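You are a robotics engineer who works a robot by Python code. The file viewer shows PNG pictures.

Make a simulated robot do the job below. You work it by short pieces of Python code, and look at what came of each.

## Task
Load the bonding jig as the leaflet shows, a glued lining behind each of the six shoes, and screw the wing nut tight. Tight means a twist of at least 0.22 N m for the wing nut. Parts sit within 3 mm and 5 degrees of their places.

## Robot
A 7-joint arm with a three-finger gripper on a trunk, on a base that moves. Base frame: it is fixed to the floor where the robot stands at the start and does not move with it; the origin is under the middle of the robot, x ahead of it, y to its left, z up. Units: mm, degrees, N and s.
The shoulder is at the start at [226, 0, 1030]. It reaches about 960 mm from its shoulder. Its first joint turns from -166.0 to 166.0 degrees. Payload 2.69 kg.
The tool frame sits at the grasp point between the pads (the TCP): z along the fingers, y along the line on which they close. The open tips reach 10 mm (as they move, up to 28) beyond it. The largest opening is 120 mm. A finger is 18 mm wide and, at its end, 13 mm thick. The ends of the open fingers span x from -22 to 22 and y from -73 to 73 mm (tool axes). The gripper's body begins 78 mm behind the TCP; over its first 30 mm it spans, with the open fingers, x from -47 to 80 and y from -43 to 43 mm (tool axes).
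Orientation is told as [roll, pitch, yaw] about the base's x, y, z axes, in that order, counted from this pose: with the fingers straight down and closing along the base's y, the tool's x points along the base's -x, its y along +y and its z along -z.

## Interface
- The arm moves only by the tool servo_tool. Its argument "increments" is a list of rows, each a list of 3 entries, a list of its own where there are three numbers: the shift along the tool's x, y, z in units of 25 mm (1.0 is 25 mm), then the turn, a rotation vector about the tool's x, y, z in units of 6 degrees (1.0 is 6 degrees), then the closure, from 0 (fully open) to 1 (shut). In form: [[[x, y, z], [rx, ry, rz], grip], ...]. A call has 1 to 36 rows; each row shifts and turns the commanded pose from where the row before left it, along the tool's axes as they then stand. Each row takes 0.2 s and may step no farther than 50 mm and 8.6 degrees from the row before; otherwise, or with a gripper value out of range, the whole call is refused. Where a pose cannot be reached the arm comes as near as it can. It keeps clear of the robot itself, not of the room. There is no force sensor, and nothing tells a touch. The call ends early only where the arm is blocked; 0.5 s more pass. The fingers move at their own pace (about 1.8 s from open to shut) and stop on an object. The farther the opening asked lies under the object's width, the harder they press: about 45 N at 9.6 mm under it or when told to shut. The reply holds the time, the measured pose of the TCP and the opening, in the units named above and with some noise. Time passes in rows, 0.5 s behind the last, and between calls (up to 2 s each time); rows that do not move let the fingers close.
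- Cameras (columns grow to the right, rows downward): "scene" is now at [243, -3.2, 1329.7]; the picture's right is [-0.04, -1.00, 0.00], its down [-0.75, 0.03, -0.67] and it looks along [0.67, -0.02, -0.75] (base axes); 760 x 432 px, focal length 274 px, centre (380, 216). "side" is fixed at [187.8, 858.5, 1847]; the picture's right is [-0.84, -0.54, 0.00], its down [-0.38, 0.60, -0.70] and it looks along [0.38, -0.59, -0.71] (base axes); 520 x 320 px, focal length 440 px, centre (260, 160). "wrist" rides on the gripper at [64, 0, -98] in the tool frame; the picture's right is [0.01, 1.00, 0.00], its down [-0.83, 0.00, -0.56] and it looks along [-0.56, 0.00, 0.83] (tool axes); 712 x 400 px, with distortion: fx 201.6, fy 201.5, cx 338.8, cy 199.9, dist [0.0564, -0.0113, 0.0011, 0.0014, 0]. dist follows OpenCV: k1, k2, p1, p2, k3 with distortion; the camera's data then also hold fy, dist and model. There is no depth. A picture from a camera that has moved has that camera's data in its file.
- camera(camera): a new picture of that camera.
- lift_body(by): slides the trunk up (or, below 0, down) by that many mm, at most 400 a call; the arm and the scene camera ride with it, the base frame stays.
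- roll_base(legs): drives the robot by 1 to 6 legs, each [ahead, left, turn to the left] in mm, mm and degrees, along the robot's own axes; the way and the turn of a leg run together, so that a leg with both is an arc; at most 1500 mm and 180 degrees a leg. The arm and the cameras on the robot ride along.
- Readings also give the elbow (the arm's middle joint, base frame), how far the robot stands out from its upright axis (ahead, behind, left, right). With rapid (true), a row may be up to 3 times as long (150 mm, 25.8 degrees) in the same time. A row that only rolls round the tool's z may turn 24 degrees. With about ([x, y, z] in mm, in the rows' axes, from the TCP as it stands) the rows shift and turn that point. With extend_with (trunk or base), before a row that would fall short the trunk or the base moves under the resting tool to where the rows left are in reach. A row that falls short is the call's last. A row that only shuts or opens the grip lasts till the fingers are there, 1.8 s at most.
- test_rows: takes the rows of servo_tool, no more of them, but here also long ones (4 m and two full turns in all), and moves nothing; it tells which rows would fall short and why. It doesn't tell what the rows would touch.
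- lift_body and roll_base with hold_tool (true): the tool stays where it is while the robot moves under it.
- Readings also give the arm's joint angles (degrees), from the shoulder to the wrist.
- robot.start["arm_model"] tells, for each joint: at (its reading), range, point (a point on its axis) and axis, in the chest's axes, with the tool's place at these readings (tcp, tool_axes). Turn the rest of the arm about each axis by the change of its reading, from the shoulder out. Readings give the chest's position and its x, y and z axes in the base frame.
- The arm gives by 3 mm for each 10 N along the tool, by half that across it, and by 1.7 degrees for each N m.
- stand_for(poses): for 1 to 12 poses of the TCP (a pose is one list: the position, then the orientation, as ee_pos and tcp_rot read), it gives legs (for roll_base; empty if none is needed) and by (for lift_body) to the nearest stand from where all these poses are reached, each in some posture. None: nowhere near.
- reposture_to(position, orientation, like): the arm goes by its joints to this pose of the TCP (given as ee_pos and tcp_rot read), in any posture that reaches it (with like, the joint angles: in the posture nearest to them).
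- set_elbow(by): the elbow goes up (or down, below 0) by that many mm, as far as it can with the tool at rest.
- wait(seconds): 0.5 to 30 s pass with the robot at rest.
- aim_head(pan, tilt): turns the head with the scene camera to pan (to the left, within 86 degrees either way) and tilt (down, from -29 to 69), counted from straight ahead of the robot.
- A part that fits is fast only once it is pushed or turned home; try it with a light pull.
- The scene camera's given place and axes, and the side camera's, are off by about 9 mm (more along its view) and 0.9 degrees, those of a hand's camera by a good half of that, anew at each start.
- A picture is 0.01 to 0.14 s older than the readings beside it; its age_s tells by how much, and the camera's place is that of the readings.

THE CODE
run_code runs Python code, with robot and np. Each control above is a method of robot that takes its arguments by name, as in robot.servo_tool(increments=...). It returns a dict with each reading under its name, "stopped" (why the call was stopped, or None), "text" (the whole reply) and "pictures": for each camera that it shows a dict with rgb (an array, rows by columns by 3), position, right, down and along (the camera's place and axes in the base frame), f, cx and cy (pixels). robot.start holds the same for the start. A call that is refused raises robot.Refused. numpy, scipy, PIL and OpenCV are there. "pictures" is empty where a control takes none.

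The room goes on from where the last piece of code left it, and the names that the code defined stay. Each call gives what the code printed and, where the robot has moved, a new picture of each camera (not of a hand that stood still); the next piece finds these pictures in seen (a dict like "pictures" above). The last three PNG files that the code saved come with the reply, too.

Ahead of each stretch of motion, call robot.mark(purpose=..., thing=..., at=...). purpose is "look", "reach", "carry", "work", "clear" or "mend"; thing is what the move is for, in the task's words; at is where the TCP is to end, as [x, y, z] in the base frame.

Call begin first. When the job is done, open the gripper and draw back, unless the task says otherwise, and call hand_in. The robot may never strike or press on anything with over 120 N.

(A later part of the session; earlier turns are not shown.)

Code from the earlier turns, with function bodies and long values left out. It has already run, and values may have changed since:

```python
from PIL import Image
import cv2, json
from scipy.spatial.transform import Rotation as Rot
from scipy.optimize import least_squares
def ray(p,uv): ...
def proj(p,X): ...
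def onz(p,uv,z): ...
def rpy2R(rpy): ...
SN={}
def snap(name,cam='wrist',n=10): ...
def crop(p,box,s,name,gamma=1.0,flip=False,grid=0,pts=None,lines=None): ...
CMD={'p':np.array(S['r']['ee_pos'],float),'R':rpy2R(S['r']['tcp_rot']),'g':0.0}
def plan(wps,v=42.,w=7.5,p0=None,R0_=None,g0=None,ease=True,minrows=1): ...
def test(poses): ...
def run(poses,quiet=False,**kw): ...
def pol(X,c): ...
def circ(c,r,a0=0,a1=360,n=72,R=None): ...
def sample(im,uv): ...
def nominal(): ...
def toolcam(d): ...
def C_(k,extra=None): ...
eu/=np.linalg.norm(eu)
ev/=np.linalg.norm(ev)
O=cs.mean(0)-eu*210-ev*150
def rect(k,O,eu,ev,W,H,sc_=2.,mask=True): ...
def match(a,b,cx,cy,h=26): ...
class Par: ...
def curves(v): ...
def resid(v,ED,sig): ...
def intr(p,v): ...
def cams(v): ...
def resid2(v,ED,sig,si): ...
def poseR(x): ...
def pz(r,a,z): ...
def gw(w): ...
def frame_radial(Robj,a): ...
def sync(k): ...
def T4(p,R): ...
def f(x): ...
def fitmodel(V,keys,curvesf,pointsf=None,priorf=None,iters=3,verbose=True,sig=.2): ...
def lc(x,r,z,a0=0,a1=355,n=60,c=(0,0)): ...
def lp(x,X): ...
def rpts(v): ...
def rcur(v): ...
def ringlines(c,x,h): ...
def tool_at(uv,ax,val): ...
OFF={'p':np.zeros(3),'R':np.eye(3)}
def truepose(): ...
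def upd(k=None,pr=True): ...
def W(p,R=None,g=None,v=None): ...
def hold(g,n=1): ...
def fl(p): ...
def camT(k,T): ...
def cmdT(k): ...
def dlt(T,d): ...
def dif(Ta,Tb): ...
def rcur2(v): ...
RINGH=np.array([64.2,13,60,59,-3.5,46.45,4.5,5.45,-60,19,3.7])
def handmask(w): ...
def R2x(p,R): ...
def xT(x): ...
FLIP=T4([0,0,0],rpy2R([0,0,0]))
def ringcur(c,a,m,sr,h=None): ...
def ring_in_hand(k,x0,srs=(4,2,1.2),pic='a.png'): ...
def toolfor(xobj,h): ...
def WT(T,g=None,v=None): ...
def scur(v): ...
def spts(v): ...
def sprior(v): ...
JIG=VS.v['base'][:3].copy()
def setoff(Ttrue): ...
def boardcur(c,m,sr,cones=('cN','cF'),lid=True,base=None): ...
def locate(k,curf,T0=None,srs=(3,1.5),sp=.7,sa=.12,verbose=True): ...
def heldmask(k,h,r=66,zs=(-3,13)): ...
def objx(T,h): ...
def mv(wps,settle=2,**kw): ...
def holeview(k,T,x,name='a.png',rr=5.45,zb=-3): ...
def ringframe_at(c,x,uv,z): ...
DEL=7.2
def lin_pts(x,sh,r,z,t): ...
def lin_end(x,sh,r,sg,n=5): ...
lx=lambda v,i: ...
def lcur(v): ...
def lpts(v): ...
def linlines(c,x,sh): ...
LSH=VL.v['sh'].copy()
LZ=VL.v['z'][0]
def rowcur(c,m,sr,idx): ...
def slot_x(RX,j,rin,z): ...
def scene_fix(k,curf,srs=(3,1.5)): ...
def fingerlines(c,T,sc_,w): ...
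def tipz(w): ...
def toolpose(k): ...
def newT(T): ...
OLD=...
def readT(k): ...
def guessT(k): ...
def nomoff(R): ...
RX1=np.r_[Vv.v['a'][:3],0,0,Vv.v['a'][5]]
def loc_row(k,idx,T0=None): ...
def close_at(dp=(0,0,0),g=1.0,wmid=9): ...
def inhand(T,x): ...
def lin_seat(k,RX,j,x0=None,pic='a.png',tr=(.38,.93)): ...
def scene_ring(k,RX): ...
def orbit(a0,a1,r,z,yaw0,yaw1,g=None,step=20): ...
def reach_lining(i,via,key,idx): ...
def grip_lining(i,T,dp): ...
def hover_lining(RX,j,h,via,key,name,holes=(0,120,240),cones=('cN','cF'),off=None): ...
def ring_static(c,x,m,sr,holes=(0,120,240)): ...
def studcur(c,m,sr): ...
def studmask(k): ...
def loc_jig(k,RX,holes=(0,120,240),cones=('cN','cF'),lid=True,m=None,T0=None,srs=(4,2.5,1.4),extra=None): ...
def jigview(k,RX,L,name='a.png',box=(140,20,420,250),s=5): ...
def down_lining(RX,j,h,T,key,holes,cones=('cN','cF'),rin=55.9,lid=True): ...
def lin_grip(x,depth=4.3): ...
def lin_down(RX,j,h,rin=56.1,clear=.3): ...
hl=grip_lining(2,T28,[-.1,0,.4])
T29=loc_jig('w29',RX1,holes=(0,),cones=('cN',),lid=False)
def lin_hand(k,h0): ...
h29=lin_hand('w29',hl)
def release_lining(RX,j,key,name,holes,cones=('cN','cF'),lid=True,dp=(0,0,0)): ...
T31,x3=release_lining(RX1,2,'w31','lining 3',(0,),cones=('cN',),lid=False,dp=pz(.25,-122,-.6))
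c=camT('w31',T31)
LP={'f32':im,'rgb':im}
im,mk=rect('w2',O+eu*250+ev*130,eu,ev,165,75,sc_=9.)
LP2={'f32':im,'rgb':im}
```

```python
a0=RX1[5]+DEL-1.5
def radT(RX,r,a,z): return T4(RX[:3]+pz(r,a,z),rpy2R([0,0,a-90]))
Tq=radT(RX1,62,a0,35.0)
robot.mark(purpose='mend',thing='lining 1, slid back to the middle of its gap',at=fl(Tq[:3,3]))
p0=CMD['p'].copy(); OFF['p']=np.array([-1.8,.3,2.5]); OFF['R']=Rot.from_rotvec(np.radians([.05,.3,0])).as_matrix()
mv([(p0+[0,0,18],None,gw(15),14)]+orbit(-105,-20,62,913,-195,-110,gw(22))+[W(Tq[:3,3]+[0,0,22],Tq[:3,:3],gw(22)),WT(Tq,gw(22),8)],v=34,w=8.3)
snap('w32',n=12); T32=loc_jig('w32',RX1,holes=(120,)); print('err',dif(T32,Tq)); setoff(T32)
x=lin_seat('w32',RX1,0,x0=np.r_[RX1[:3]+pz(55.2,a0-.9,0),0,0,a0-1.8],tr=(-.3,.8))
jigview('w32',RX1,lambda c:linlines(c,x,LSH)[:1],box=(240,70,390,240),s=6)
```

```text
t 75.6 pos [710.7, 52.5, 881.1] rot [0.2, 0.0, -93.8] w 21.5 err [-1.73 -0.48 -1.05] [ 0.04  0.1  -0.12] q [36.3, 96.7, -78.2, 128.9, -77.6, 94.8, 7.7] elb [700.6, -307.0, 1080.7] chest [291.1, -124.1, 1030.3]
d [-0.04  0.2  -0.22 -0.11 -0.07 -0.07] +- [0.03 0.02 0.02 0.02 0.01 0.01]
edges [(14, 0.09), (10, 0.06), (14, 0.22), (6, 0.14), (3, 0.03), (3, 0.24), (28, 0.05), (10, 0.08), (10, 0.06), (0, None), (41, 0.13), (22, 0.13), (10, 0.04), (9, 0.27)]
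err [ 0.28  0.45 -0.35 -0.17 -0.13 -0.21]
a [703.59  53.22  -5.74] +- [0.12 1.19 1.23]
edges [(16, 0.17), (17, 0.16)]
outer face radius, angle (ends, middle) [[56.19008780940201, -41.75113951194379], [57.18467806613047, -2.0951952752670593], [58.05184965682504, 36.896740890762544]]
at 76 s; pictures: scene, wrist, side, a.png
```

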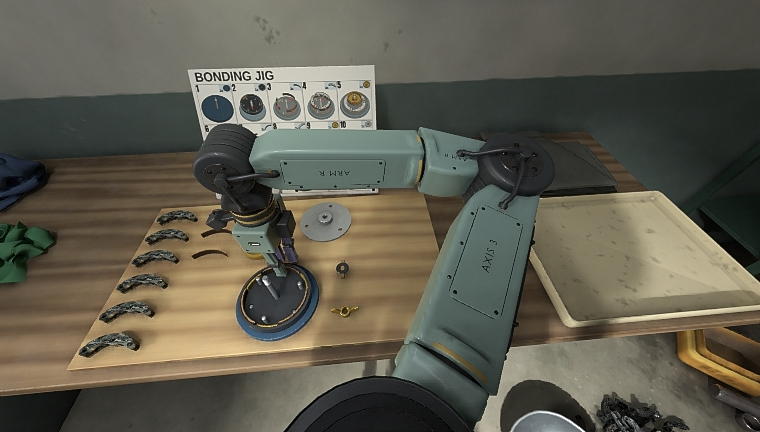

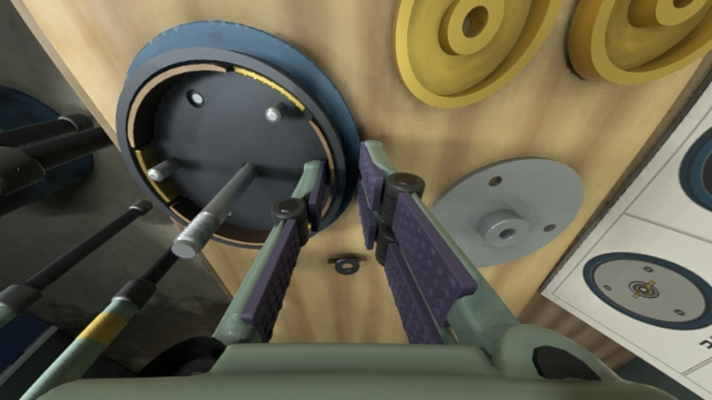

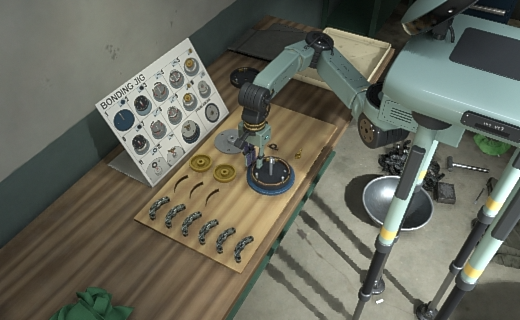

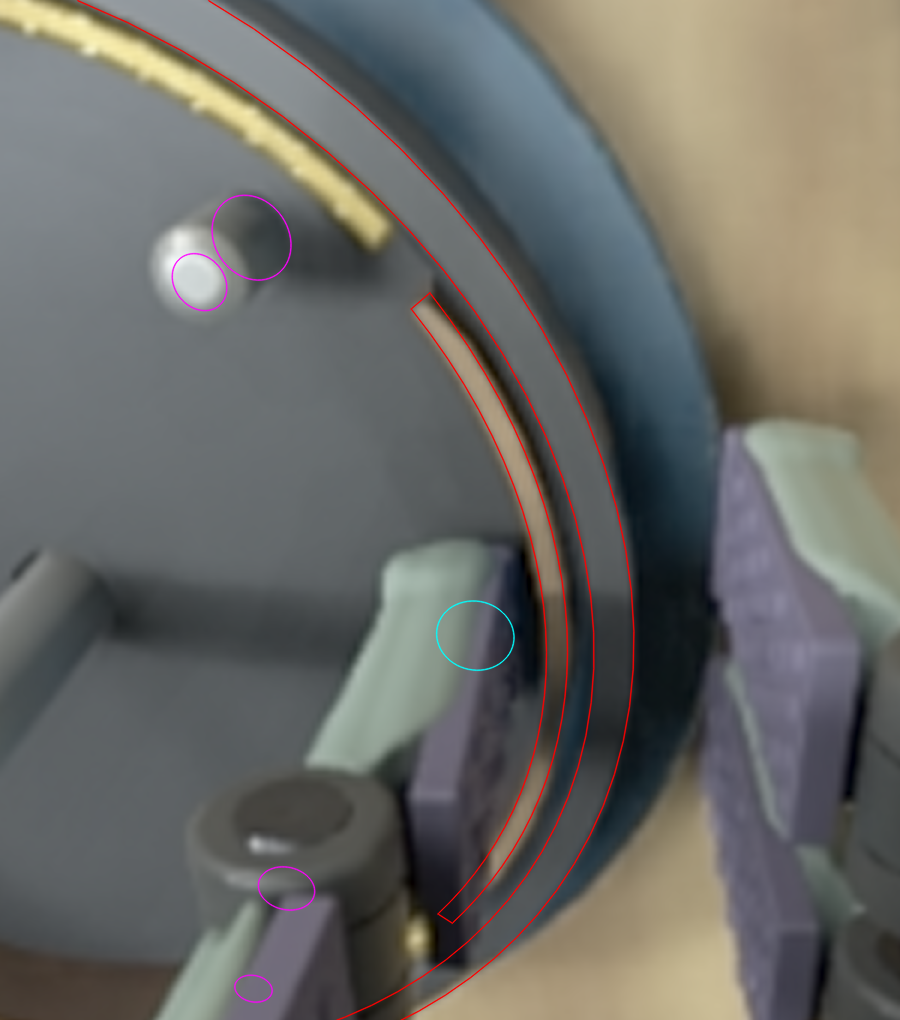

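```python
mv([WT(radT(RX1,65.2,a0,35)),WT(radT(RX1,67.2,a0+1.0,35)),WT(radT(RX1,67.5,a0+3.0,35))],v=1.6)
snap('w33',n=12); T33=loc_jig('w33',RX1,holes=(120,)); print(pol(T33[:3,3],RX1)-[0,a0])
x=lin_seat('w33',RX1,0,x0=slot_x(RX1,0,56.3,0),tr=(-.3,.8))
c=camT('w33',T33); a=crop(SN['w33'],(275,90,365,240),7,'a.png',gamma=.7,lines=linlines(c,slot_x(RX1,0,56.3,0),LSH)[:1]+ringlines(c,RX1,RINGH)[:2]); b=crop(SN['w33'],(275,90,365,240),7,'a.png',gamma=.7,grid=5); Image.fromarray(np.hstack([a,b])).save('a.png')
```

```text
t 77.5 pos [714.6, 54.2, 882.0] rot [-0.2, -0.2, -90.5] w 22.1 err [-3.17 -1.51 -0.5 ] [-0.32  0.37 -0.04] q [35.8, 96.4, -78.3, 127.7, -77.6, 95.2, 3.7] elb [701.7, -306.5, 1078.1] chest [291.0, -124.1, 1030.3]
d [-0.04 -0.21  0.17 -0.03  0.05 -0.01] +- [0.03 0.02 0.02 0.02 0.01 0.01]
edges [(17, 0.13), (12, 0.05), (14, 0.2), (10, 0.1), (6, 0.05), (14, 0.12), (24, 0.07), (10, 0.07), (10, 0.11), (0, None), (40, 0.14), (22, 0.14), (10, 0.18), (10, 0.64)]
[[66.81  2.29]]
a [705.14  54.69  -2.14] +- [0.11 1.21 1.25]
edges [(7, 0.09), (15, 0.15)]
outer face radius, angle (ends, middle) [[58.55176978858015, -38.74038466943517], [58.64904086064893, -0.4188132272850851], [57.976309308408815, 38.09394226580736]]
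at 78 s; pictures: scene, wrist, side, a.png
```

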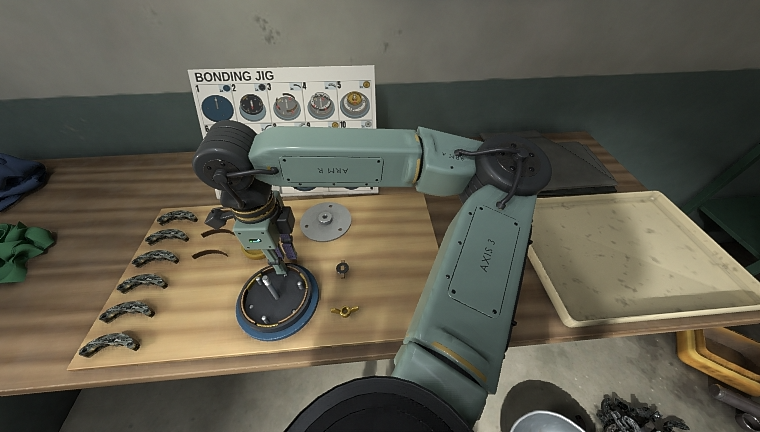

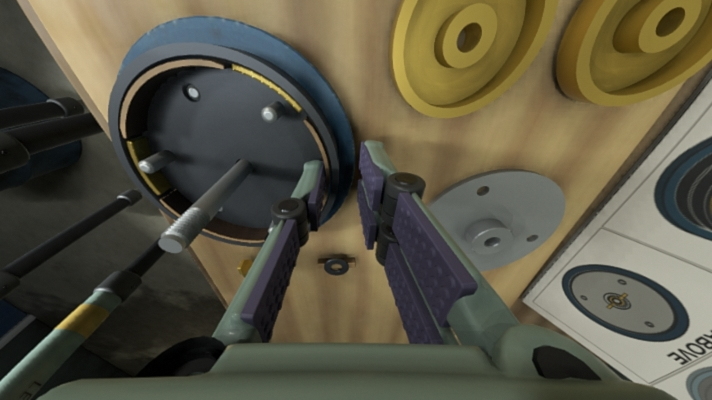

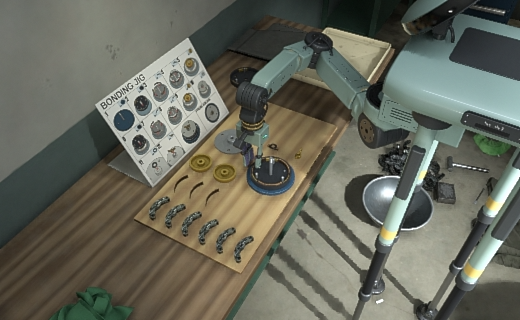

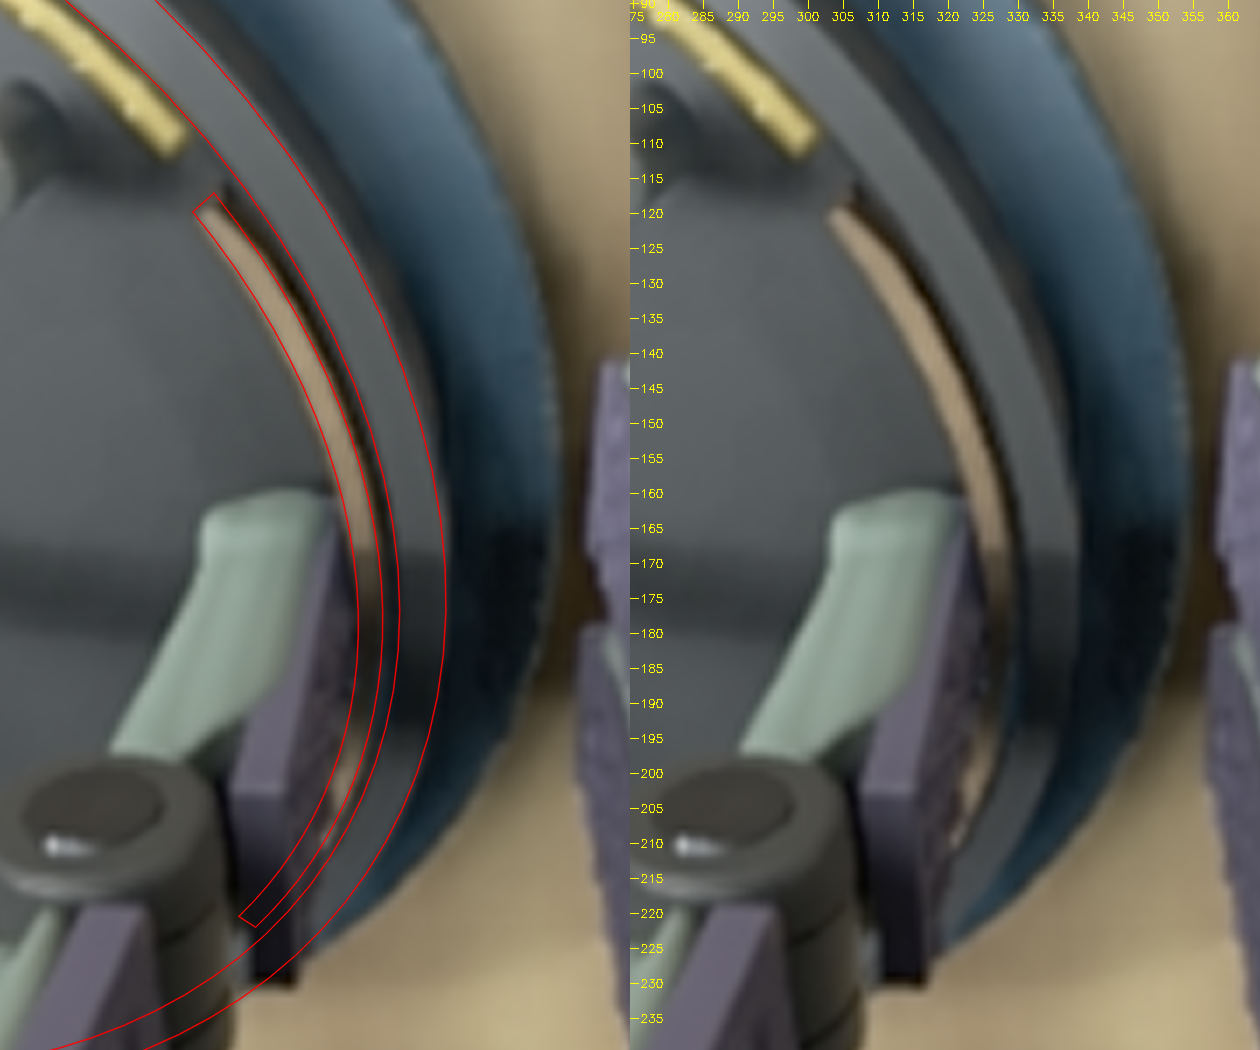

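```python
w1t=camT('w1',newT(OLD['w1']))
print('eye',onz(w1t,[(499.8,116.5)],846.6),'outer',onz(w1t,[(445,129),(453,134),(465,136.3),(480,133),(495,126)],846.6),'inner',onz(w1t,[(455,124),(465,124.5),(480,123)],846.6),'free',onz(w1t,[(441,118)],846.6))
cs14=scene_ring('s22',RX1); print('eyes',onz(cs14,[(82.5,350.3),(102,315.7),(119.3,286.3),(134,260.8),(147.5,238),(159,218)],846.6))
a1=a0+3; p0=CMD['p'].copy()
robot.mark(purpose='reach',thing='shoe 1',at=[583,325,872])
ps=plan([(p0-pz(4.5,a1,0),None,gw(22),4),(p0-pz(4.5,a1,0)+[0,0,28],None,gw(24),16),W([700,130,918],[0,0,-89],gw(32)),W([590,312,912],[0,0,-87.3],gw(32)),W([583,325,895],[0,0,-87.3],gw(32),18)],v=38); test(ps)
```

```text
eye [[568.38 358.05 846.6 ]] outer [[584.15 289.9  846.6 ]
 [591.27 303.44 846.6 ]
 [594.72 321.58 846.6 ]
 [590.24 340.82 846.6 ]
 [580.81 357.31 846.6 ]] inner [[577.47 301.57 846.6 ]
 [578.29 315.56 846.6 ]
 [576.53 335.24 846.6 ]] free [[569.33 279.81 846.6 ]]
d [-0.95  3.81  1.2   0.32  0.19  0.12] +- [0.81 1.1  0.67 0.08 0.07 0.1 ]
edges [(20, 0.15), (20, 0.1), (20, 0.07), (10, 0.14), (50, 0.09), (10, 0.25), (10, 0.12), (10, 0.1)]
eyes [[569.18 359.19 846.6 ]
 [626.93 362.95 846.6 ]
 [684.09 365.27 846.6 ]
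 [741.28 368.22 846.6 ]
 [799.71 370.45 846.6 ]
 [857.94 373.47 846.6 ]]
14 rows: every row is in reach
at 78 s; pictures: scene, wrist, side
```

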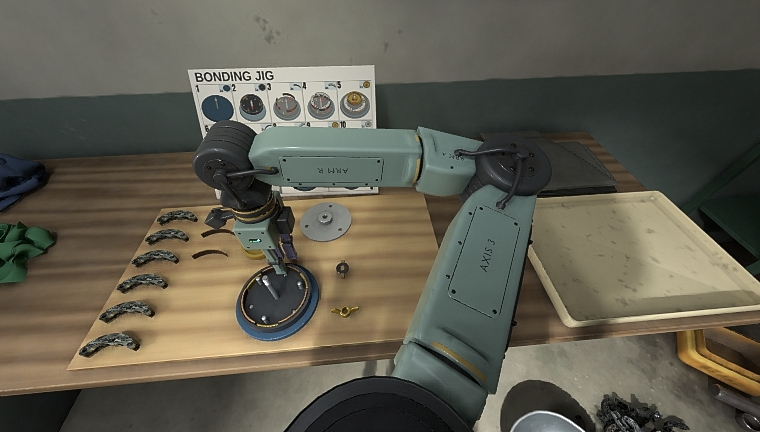

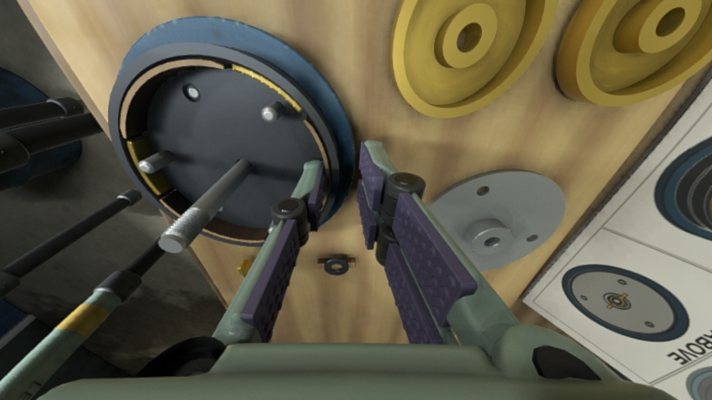

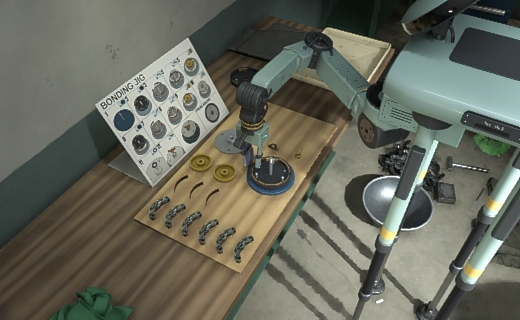

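```python
OFF['p']=np.array([-.8,.5,2.7]); OFF['R']=Rot.from_rotvec(np.radians([.2,.2,0])).as_matrix()
robot.mark(purpose='reach',thing='shoe 1',at=[586,320,872])
mv([(p0-pz(4.5,a1,0),None,gw(22),4),(p0-pz(4.5,a1,0)+[0,0,28],None,gw(24),16),W([700,130,918],[0,0,-89],gw(32)),W([592,308,910],[0,0,-87.3],gw(32)),W([586,320,892],[0,0,-87.3],gw(32),18)],v=38)
snap('w34',n=16)
crop(SN['w34'],(290,85,460,240),8,'a.png',gamma=.7,grid=10);crop(SN['w34'],(440,85,712,240),5,'b.png',gamma=.7,grid=10);
```

```text
t 80.8 pos [587.8, 318.8, 889.1] rot [-0.1, -0.2, -87.4] w 31.4 err [ 1.  -0.7 -0.2] [-0.    0.29 -0.1 ] q [-12.3, 103.0, -86.1, 105.1, -76.3, 90.4, 25.5] elb [724.4, -14.8, 1114.8] chest [292.9, -124.7, 1032.2]
at 81 s; pictures: scene, wrist, side, a.png, b.png
```

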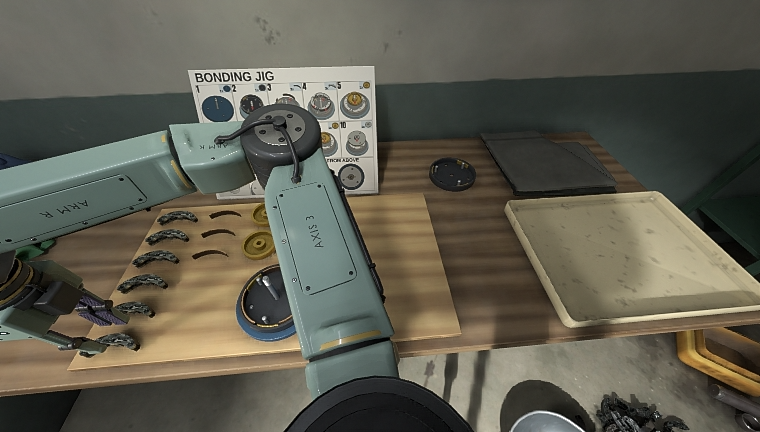

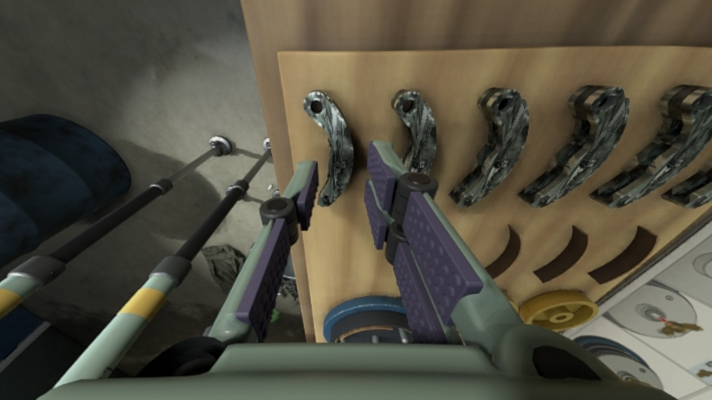

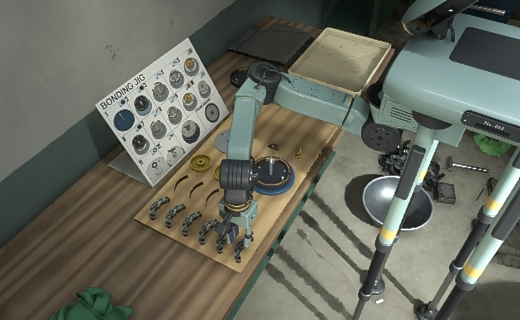

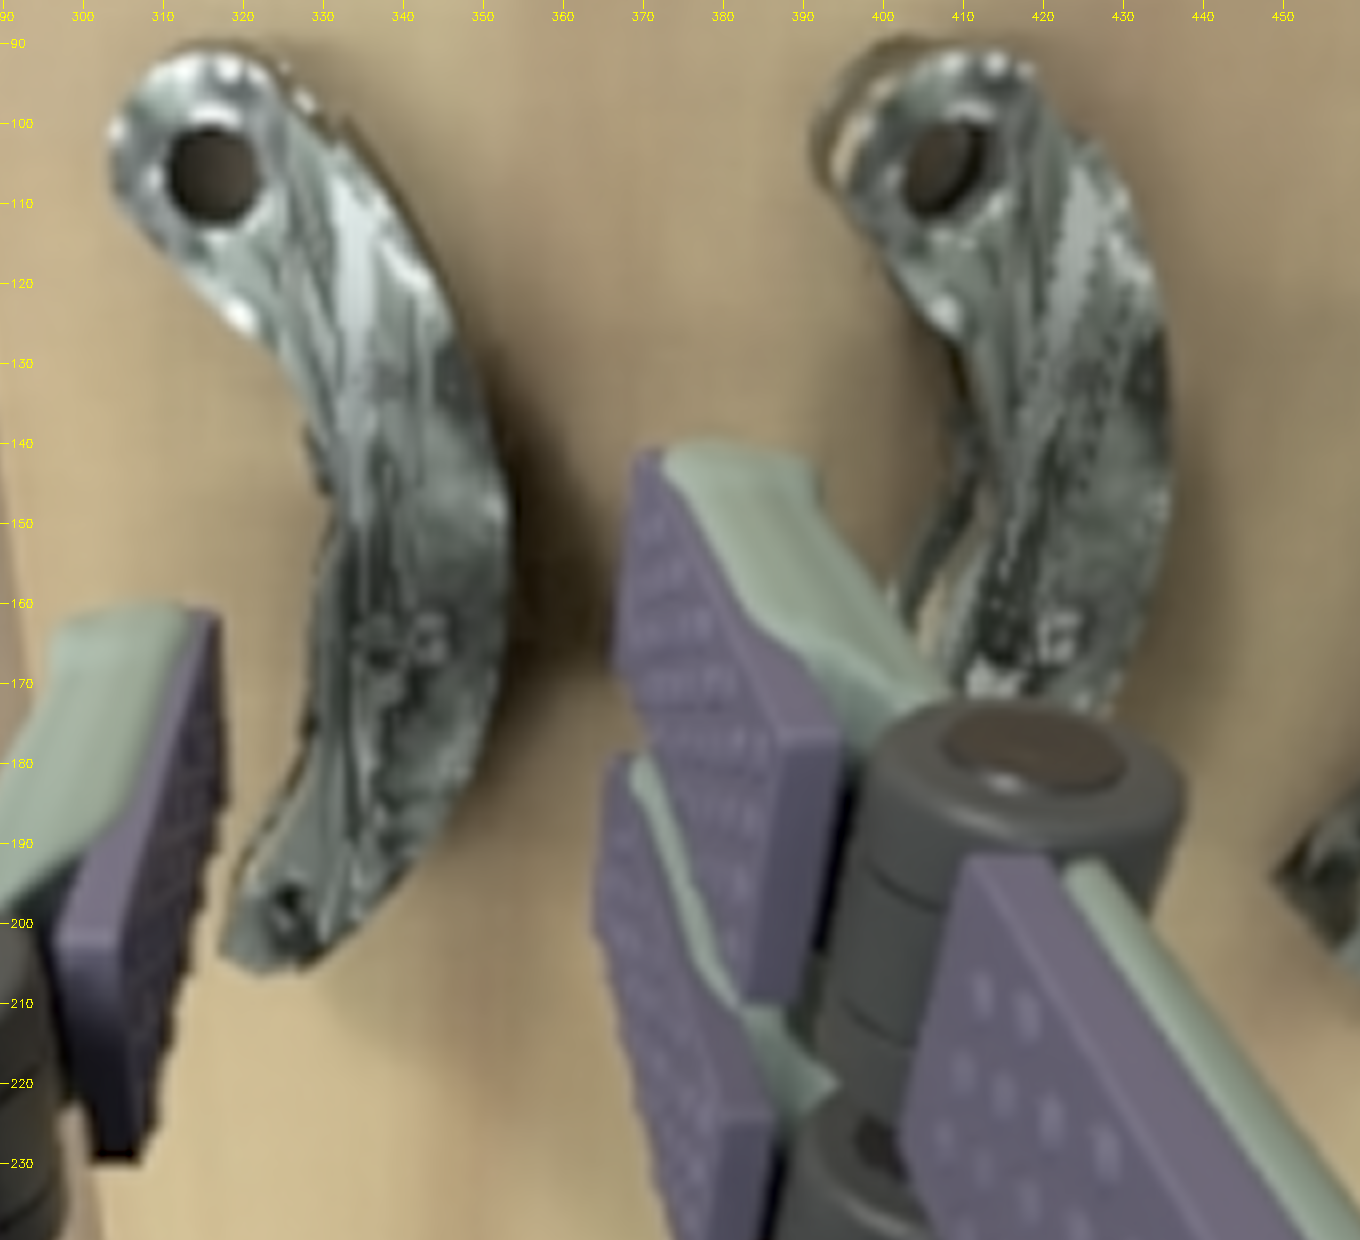

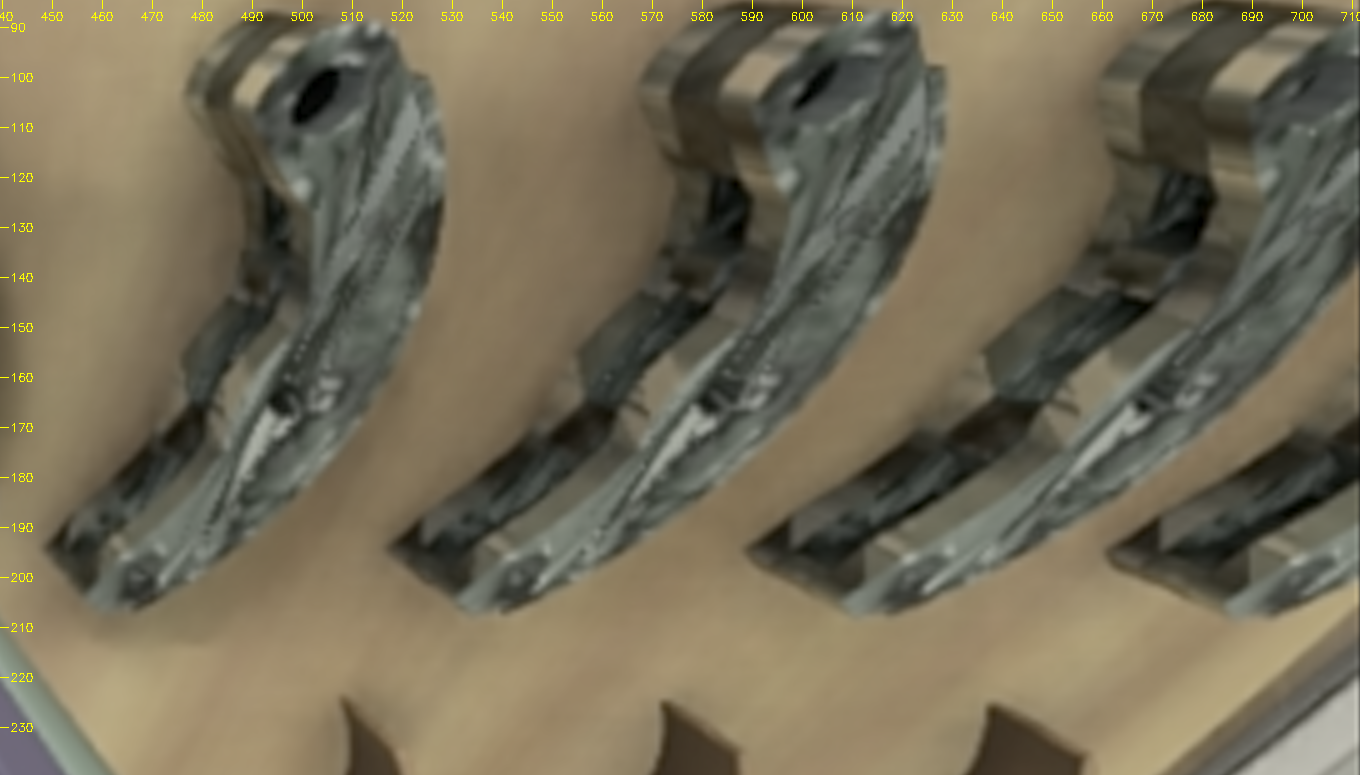

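```python
def loc_shoes(k,idx,cones=('cN',),RX=None):
    m=handmask(SN[k]['width']); RX=RX1 if RX is None else RX
    def cur(c,sr):
        o=boardcur(c,m,sr,lid=False,cones=cones)+rowcur(c,m,sr,idx); cp=c['position']; a=np.degrees(np.arctan2(cp[1]-JIG[1],cp[0]-JIG[0]))
        return o+[(c,circ([*JIG[:2],LZ+.3],75,a-50,a+50,24),dict(mask=m,srch=sr))]
    return locate(k,cur,T0=guessT(k),srs=(4,2.5,1.5))
T34=loc_shoes('w34',[3,4,5]); print(dif(T34,cmdT('w34')))
c34=camT('w34',T34)
for z in (846,847,848):
    E=onz(c34,[(316.5,106.6),(409.3,106),(504.3,104.6),(606.7,103.3)],z); print(z,E[:,:2].round(1).tolist(),np.linalg.norm(np.diff(E,axis=0),axis=1))
# free-end corner, top and bottom, on shoes 2..5
for tp,bt in [((458,204.5),(448.3,193.7)),((531.5,205.7),(517,194)),((608.5,205.7),(588.5,194.7)),((684.5,206),(660.5,195.7))]:
    B=onz(c34,[bt],LZ)[0]; d=ray(c34,tp)[0]; t=((B[:2]-c34['position'][:2])@d[:2])/(d[:2]@d[:2]); print(B,(c34['position']+t*d))
def rectz(c,cx,cy,z,W_,H_,s=10.,yaw=0):
    u,v=np.meshgrid((np.arange(W_*s)/s-W_/2),(np.arange(H_*s)/s-H_/2)); Rz=Rot.from_euler('z',yaw,degrees=True).as_matrix()
    X=np.stack([u,-v,0*u],-1)@Rz.T+[cx,cy,z]; uv=proj(c,X.reshape(-1,3)).reshape(*u.shape,2).astype(np.float32)
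    return cv2.remap(c['f32'],uv[...,0],uv[...,1],cv2.INTER_CUBIC)
im=rectz(c34,580,320,847,50,110); o=(255*(np.clip(im,0,255)/255)**.7).astype(np.uint8).copy()
for x in range(560,601,10): X=int((x-580+25)*10); cv2.line(o,(X,0),(X,15),(255,255,0)); cv2.putText(o,str(x),(X-14,30),0,.45,(255,255,0))
for y in range(270,371,10): Y=int((320-y+55)*10); cv2.line(o,(0,Y),(15,Y),(255,255,0)); cv2.putText(o,str(y),(18,Y+5),0,.45,(255,255,0))
Image.fromarray(o).save('a.png')
```

```text
d [ 0.89  0.52  1.14  0.38 -0.01 -0.51] +- [0.18 0.4  0.29 0.09 0.03 0.05]
edges [(0, None), (0, None), (0, None), (9, 0.11), (9, 0.04), (0, None), (22, 0.11), (22, 0.1), (5, 0.07), (22, 0.06), (22, 0.11), (5, 0.13), (14, 0.17)]
[ 1.13  1.28  4.18  0.42  0.34 -0.64]
846 [[570.0, 357.1], [628.3, 359.6], [685.7, 361.8], [744.8, 363.8]] [58.32 57.43 59.12]
847 [[570.1, 357.2], [628.0, 359.8], [685.0, 361.9], [743.6, 363.9]] [57.9  57.02 58.7 ]
848 [[570.2, 357.4], [627.7, 359.9], [684.2, 362.0], [742.5, 364.1]] [57.48 56.6  58.28]
[683.61 288.75 832.61] [683.73 288.88 849.36]
[741.03 290.91 832.61] [740.61 290.17 849.06]
[798.67 292.72 832.61] [798.51 292.31 848.16]
[856.66 294.35 832.61] [856.65 294.32 847.49]
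at 81 s; pictures: a.png
```

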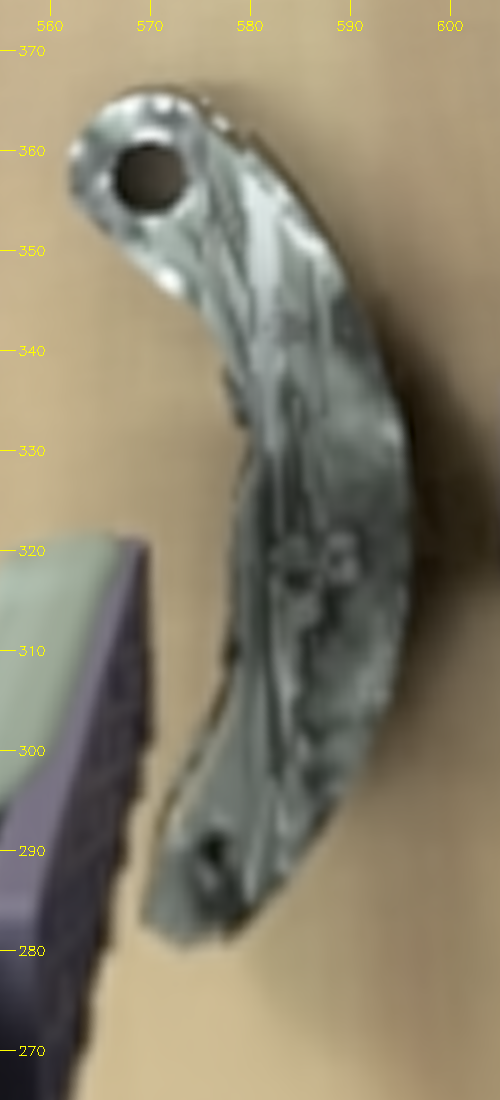

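```python
SHZ=LZ+14.9
setoff(T34); Tg=T4([587.2,319,SHZ-4.5+28],rpy2R([0,0,-90]))
mv([WT(Tg,gw(28))],v=8)
snap('w35',n=16); T35=loc_shoes('w35',[3,4,5]); print('err',dif(T35,Tg),'T-cmd',dif(T35,cmdT('w35')))
crop(SN['w35'],(280,85,400,240),8,'a.png',gamma=.7,grid=10);crop(SN['w35'],(400,85,712,240),4,'b.png',gamma=.7,grid=10);
```

```text
t 82.3 pos [585.5, 317.0, 866.5] rot [0.3, -0.4, -89.2] w 28.9 err [-0.57 -0.72 -0.33] [0.02 0.03 0.16] q [-12.5, 101.9, -88.4, 106.4, -78.2, 88.7, 28.2] elb [727.8, -16.4, 1104.3] chest [292.8, -124.6, 1032.2]
d [-0.9   0.1  -0.15  0.25 -0.17 -0.06] +- [0.2  0.33 0.25 0.07 0.03 0.05]
edges [(0, None), (0, None), (0, None), (14, 0.14), (14, 0.08), (0, None), (22, 0.1), (22, 0.1), (5, 0.11), (22, 0.03), (22, 0.08), (5, 0.19), (12, 0.25)]
err [-1.76 -0.29 -0.71 -0.08 -0.29  0.44] T-cmd [-0.63  0.99  3.47  0.34  0.05 -0.2 ]
at 82 s; pictures: scene, wrist, side, a.png, b.png
```

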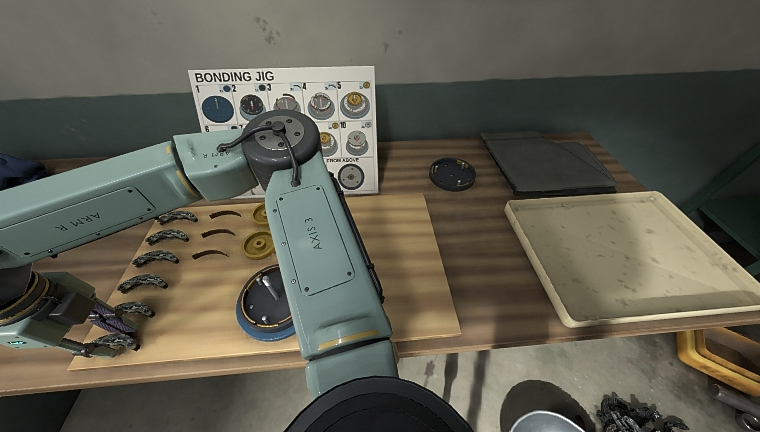

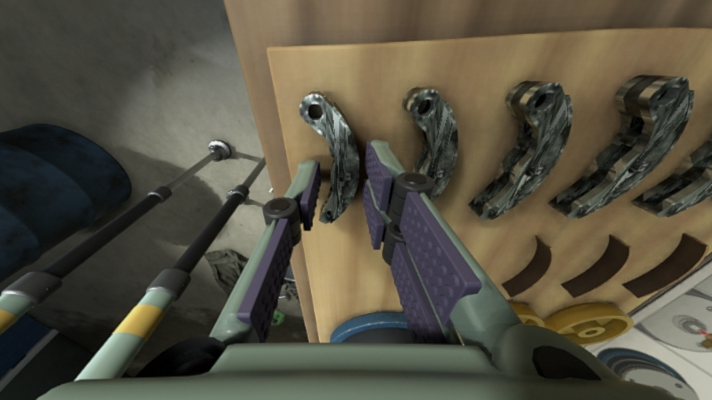

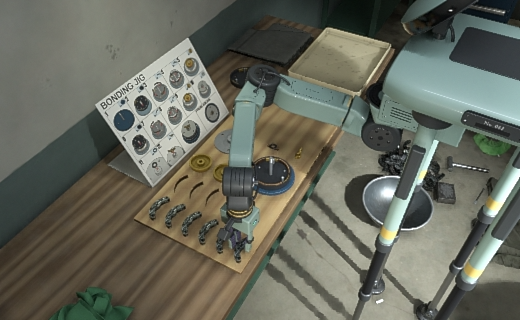

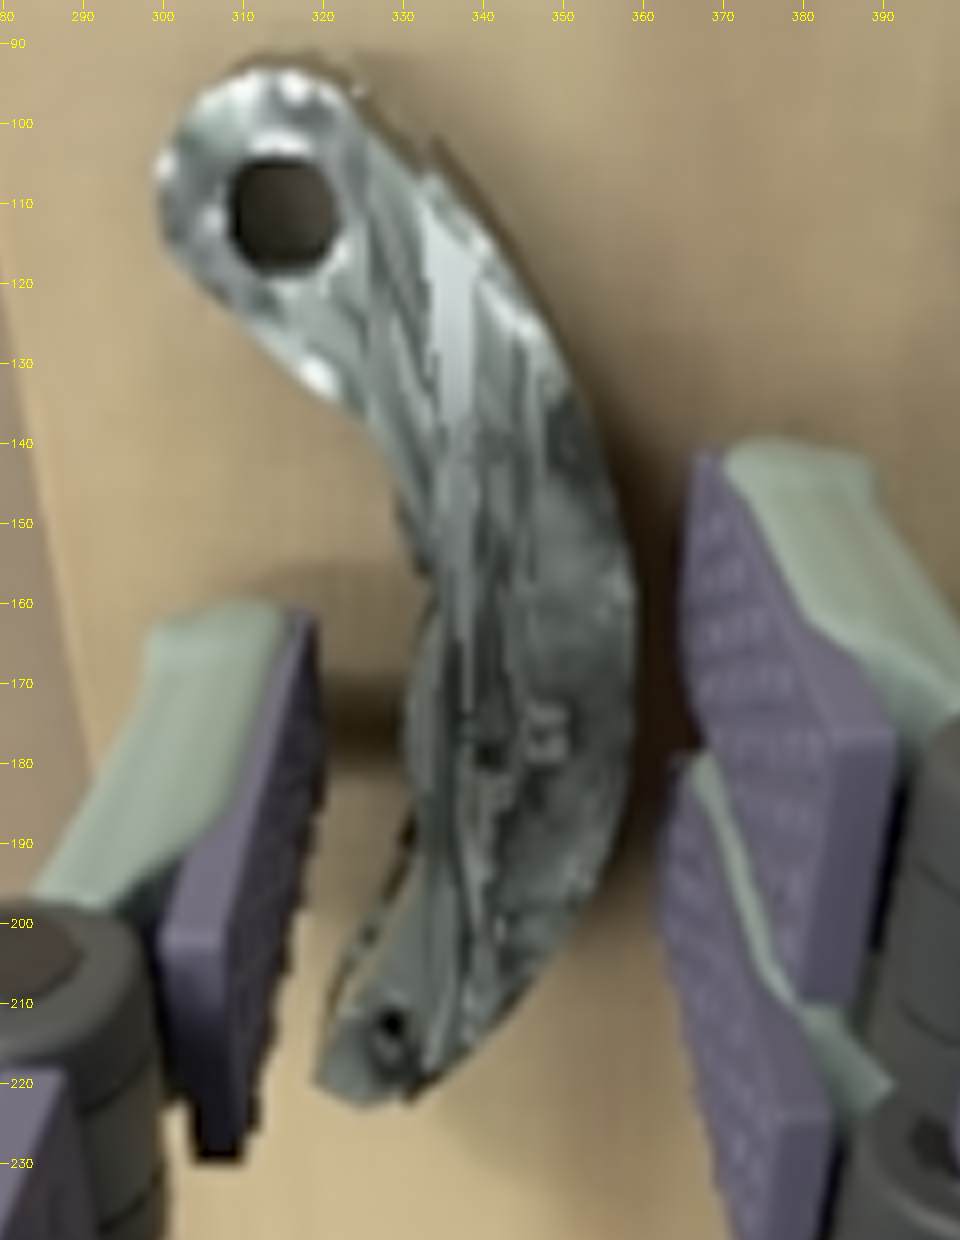

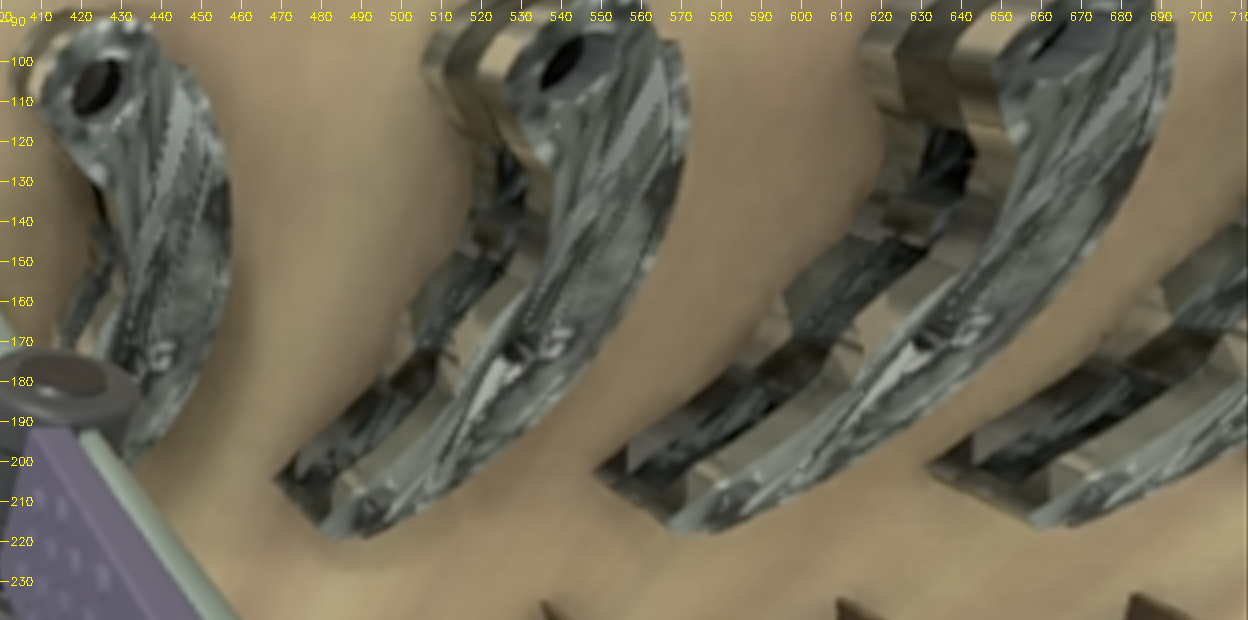

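```python
cH=camT('w35',FLIP); zt=SHZ-T35[2,3]; print(zt)
outer=[(333.5,106),(340,113.5),(346.5,123.5),(351.5,134.5),(355.5,146),(358.5,157),(359.3,166),(358.7,178),(357,189),(353.5,197.5),(348.5,205.5),(342,214),(335,220)]
Xo=onz(cH,outer,zt); eye=onz(cH,[(315.2,111.3)],zt)[0]
f=lambda x:np.linalg.norm(Xo[:,:2]-x[:2],axis=1)-x[2]
s=least_squares(f,[0,-46,56]); print('arc',s.x,s.fun,'eye',eye,pol(eye,s.x))
print('eye rim',pol(onz(cH,[(308,111.3),(322.4,111.3),(315.2,103.7),(315.2,119.2)],zt),eye).tolist())
print('round',pol(onz(cH,[(299.2,109),(303.5,99),(314,93),(322,95.5),(303,118)],zt),eye).tolist())
print('inner',pol(onz(cH,[(310,124),(318,132.5),(325.5,137),(329.5,147),(333.5,158),(331,168),(330,177),(332,187),(328,201),(319,219.5),(325,223)],zt),s.x).round(1).tolist())
setoff(T35)
r=close_at([1.5,0,.4],wmid=22)
snap('w36',n=12); crop(SN['w36'],(280,85,400,240),8,'a.png',gamma=.7,grid=10);
```

```text
-22.790776054761636
arc [ -2.37 -44.04  54.8 ] [ 0.07  0.2   0.1  -0.23 -0.36 -0.04 -0.06 -0.07  0.38  0.24 -0.07  0.07 -0.23] eye [-38.55 -14.86 -22.79] [[ 46.48 141.1 ]]
eye rim [[3.7810344736380603, -89.35074241501144], [3.784445986788418, 90.57149863775493], [3.5937748317737, 176.50111284214228], [3.9009499363647486, -3.483167122705886]]
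round [[8.336481872871948, -96.88563592891296], [7.956040269062591, -135.3391728229613], [8.383937843625754, -179.41181999290262], [8.289178240168027, 152.14149016211618], [7.517795755858358, -63.39998056289681]]
inner [[39.5, 138.9], [39.3, 130.1], [41.1, 123.8], [40.2, 115.3], [40.0, 105.1], [37.2, 96.0], [36.4, 86.3], [38.7, 75.5], [40.4, 58.9], [46.5, 36.5], [51.7, 38.2]]
t 83.4 pos [586.9, 315.9, 867.6] rot [0.3, -0.4, -89.2] w 17.3 err [-0.67 -1.82  0.37] [0.02 0.03 0.16] q [-12.4, 101.9, -88.4, 106.3, -78.2, 88.7, 28.0] elb [730.1, -12.5, 1109.2] chest [292.9, -124.6, 1032.2]
at 83 s; pictures: scene, wrist, side, a.png
```

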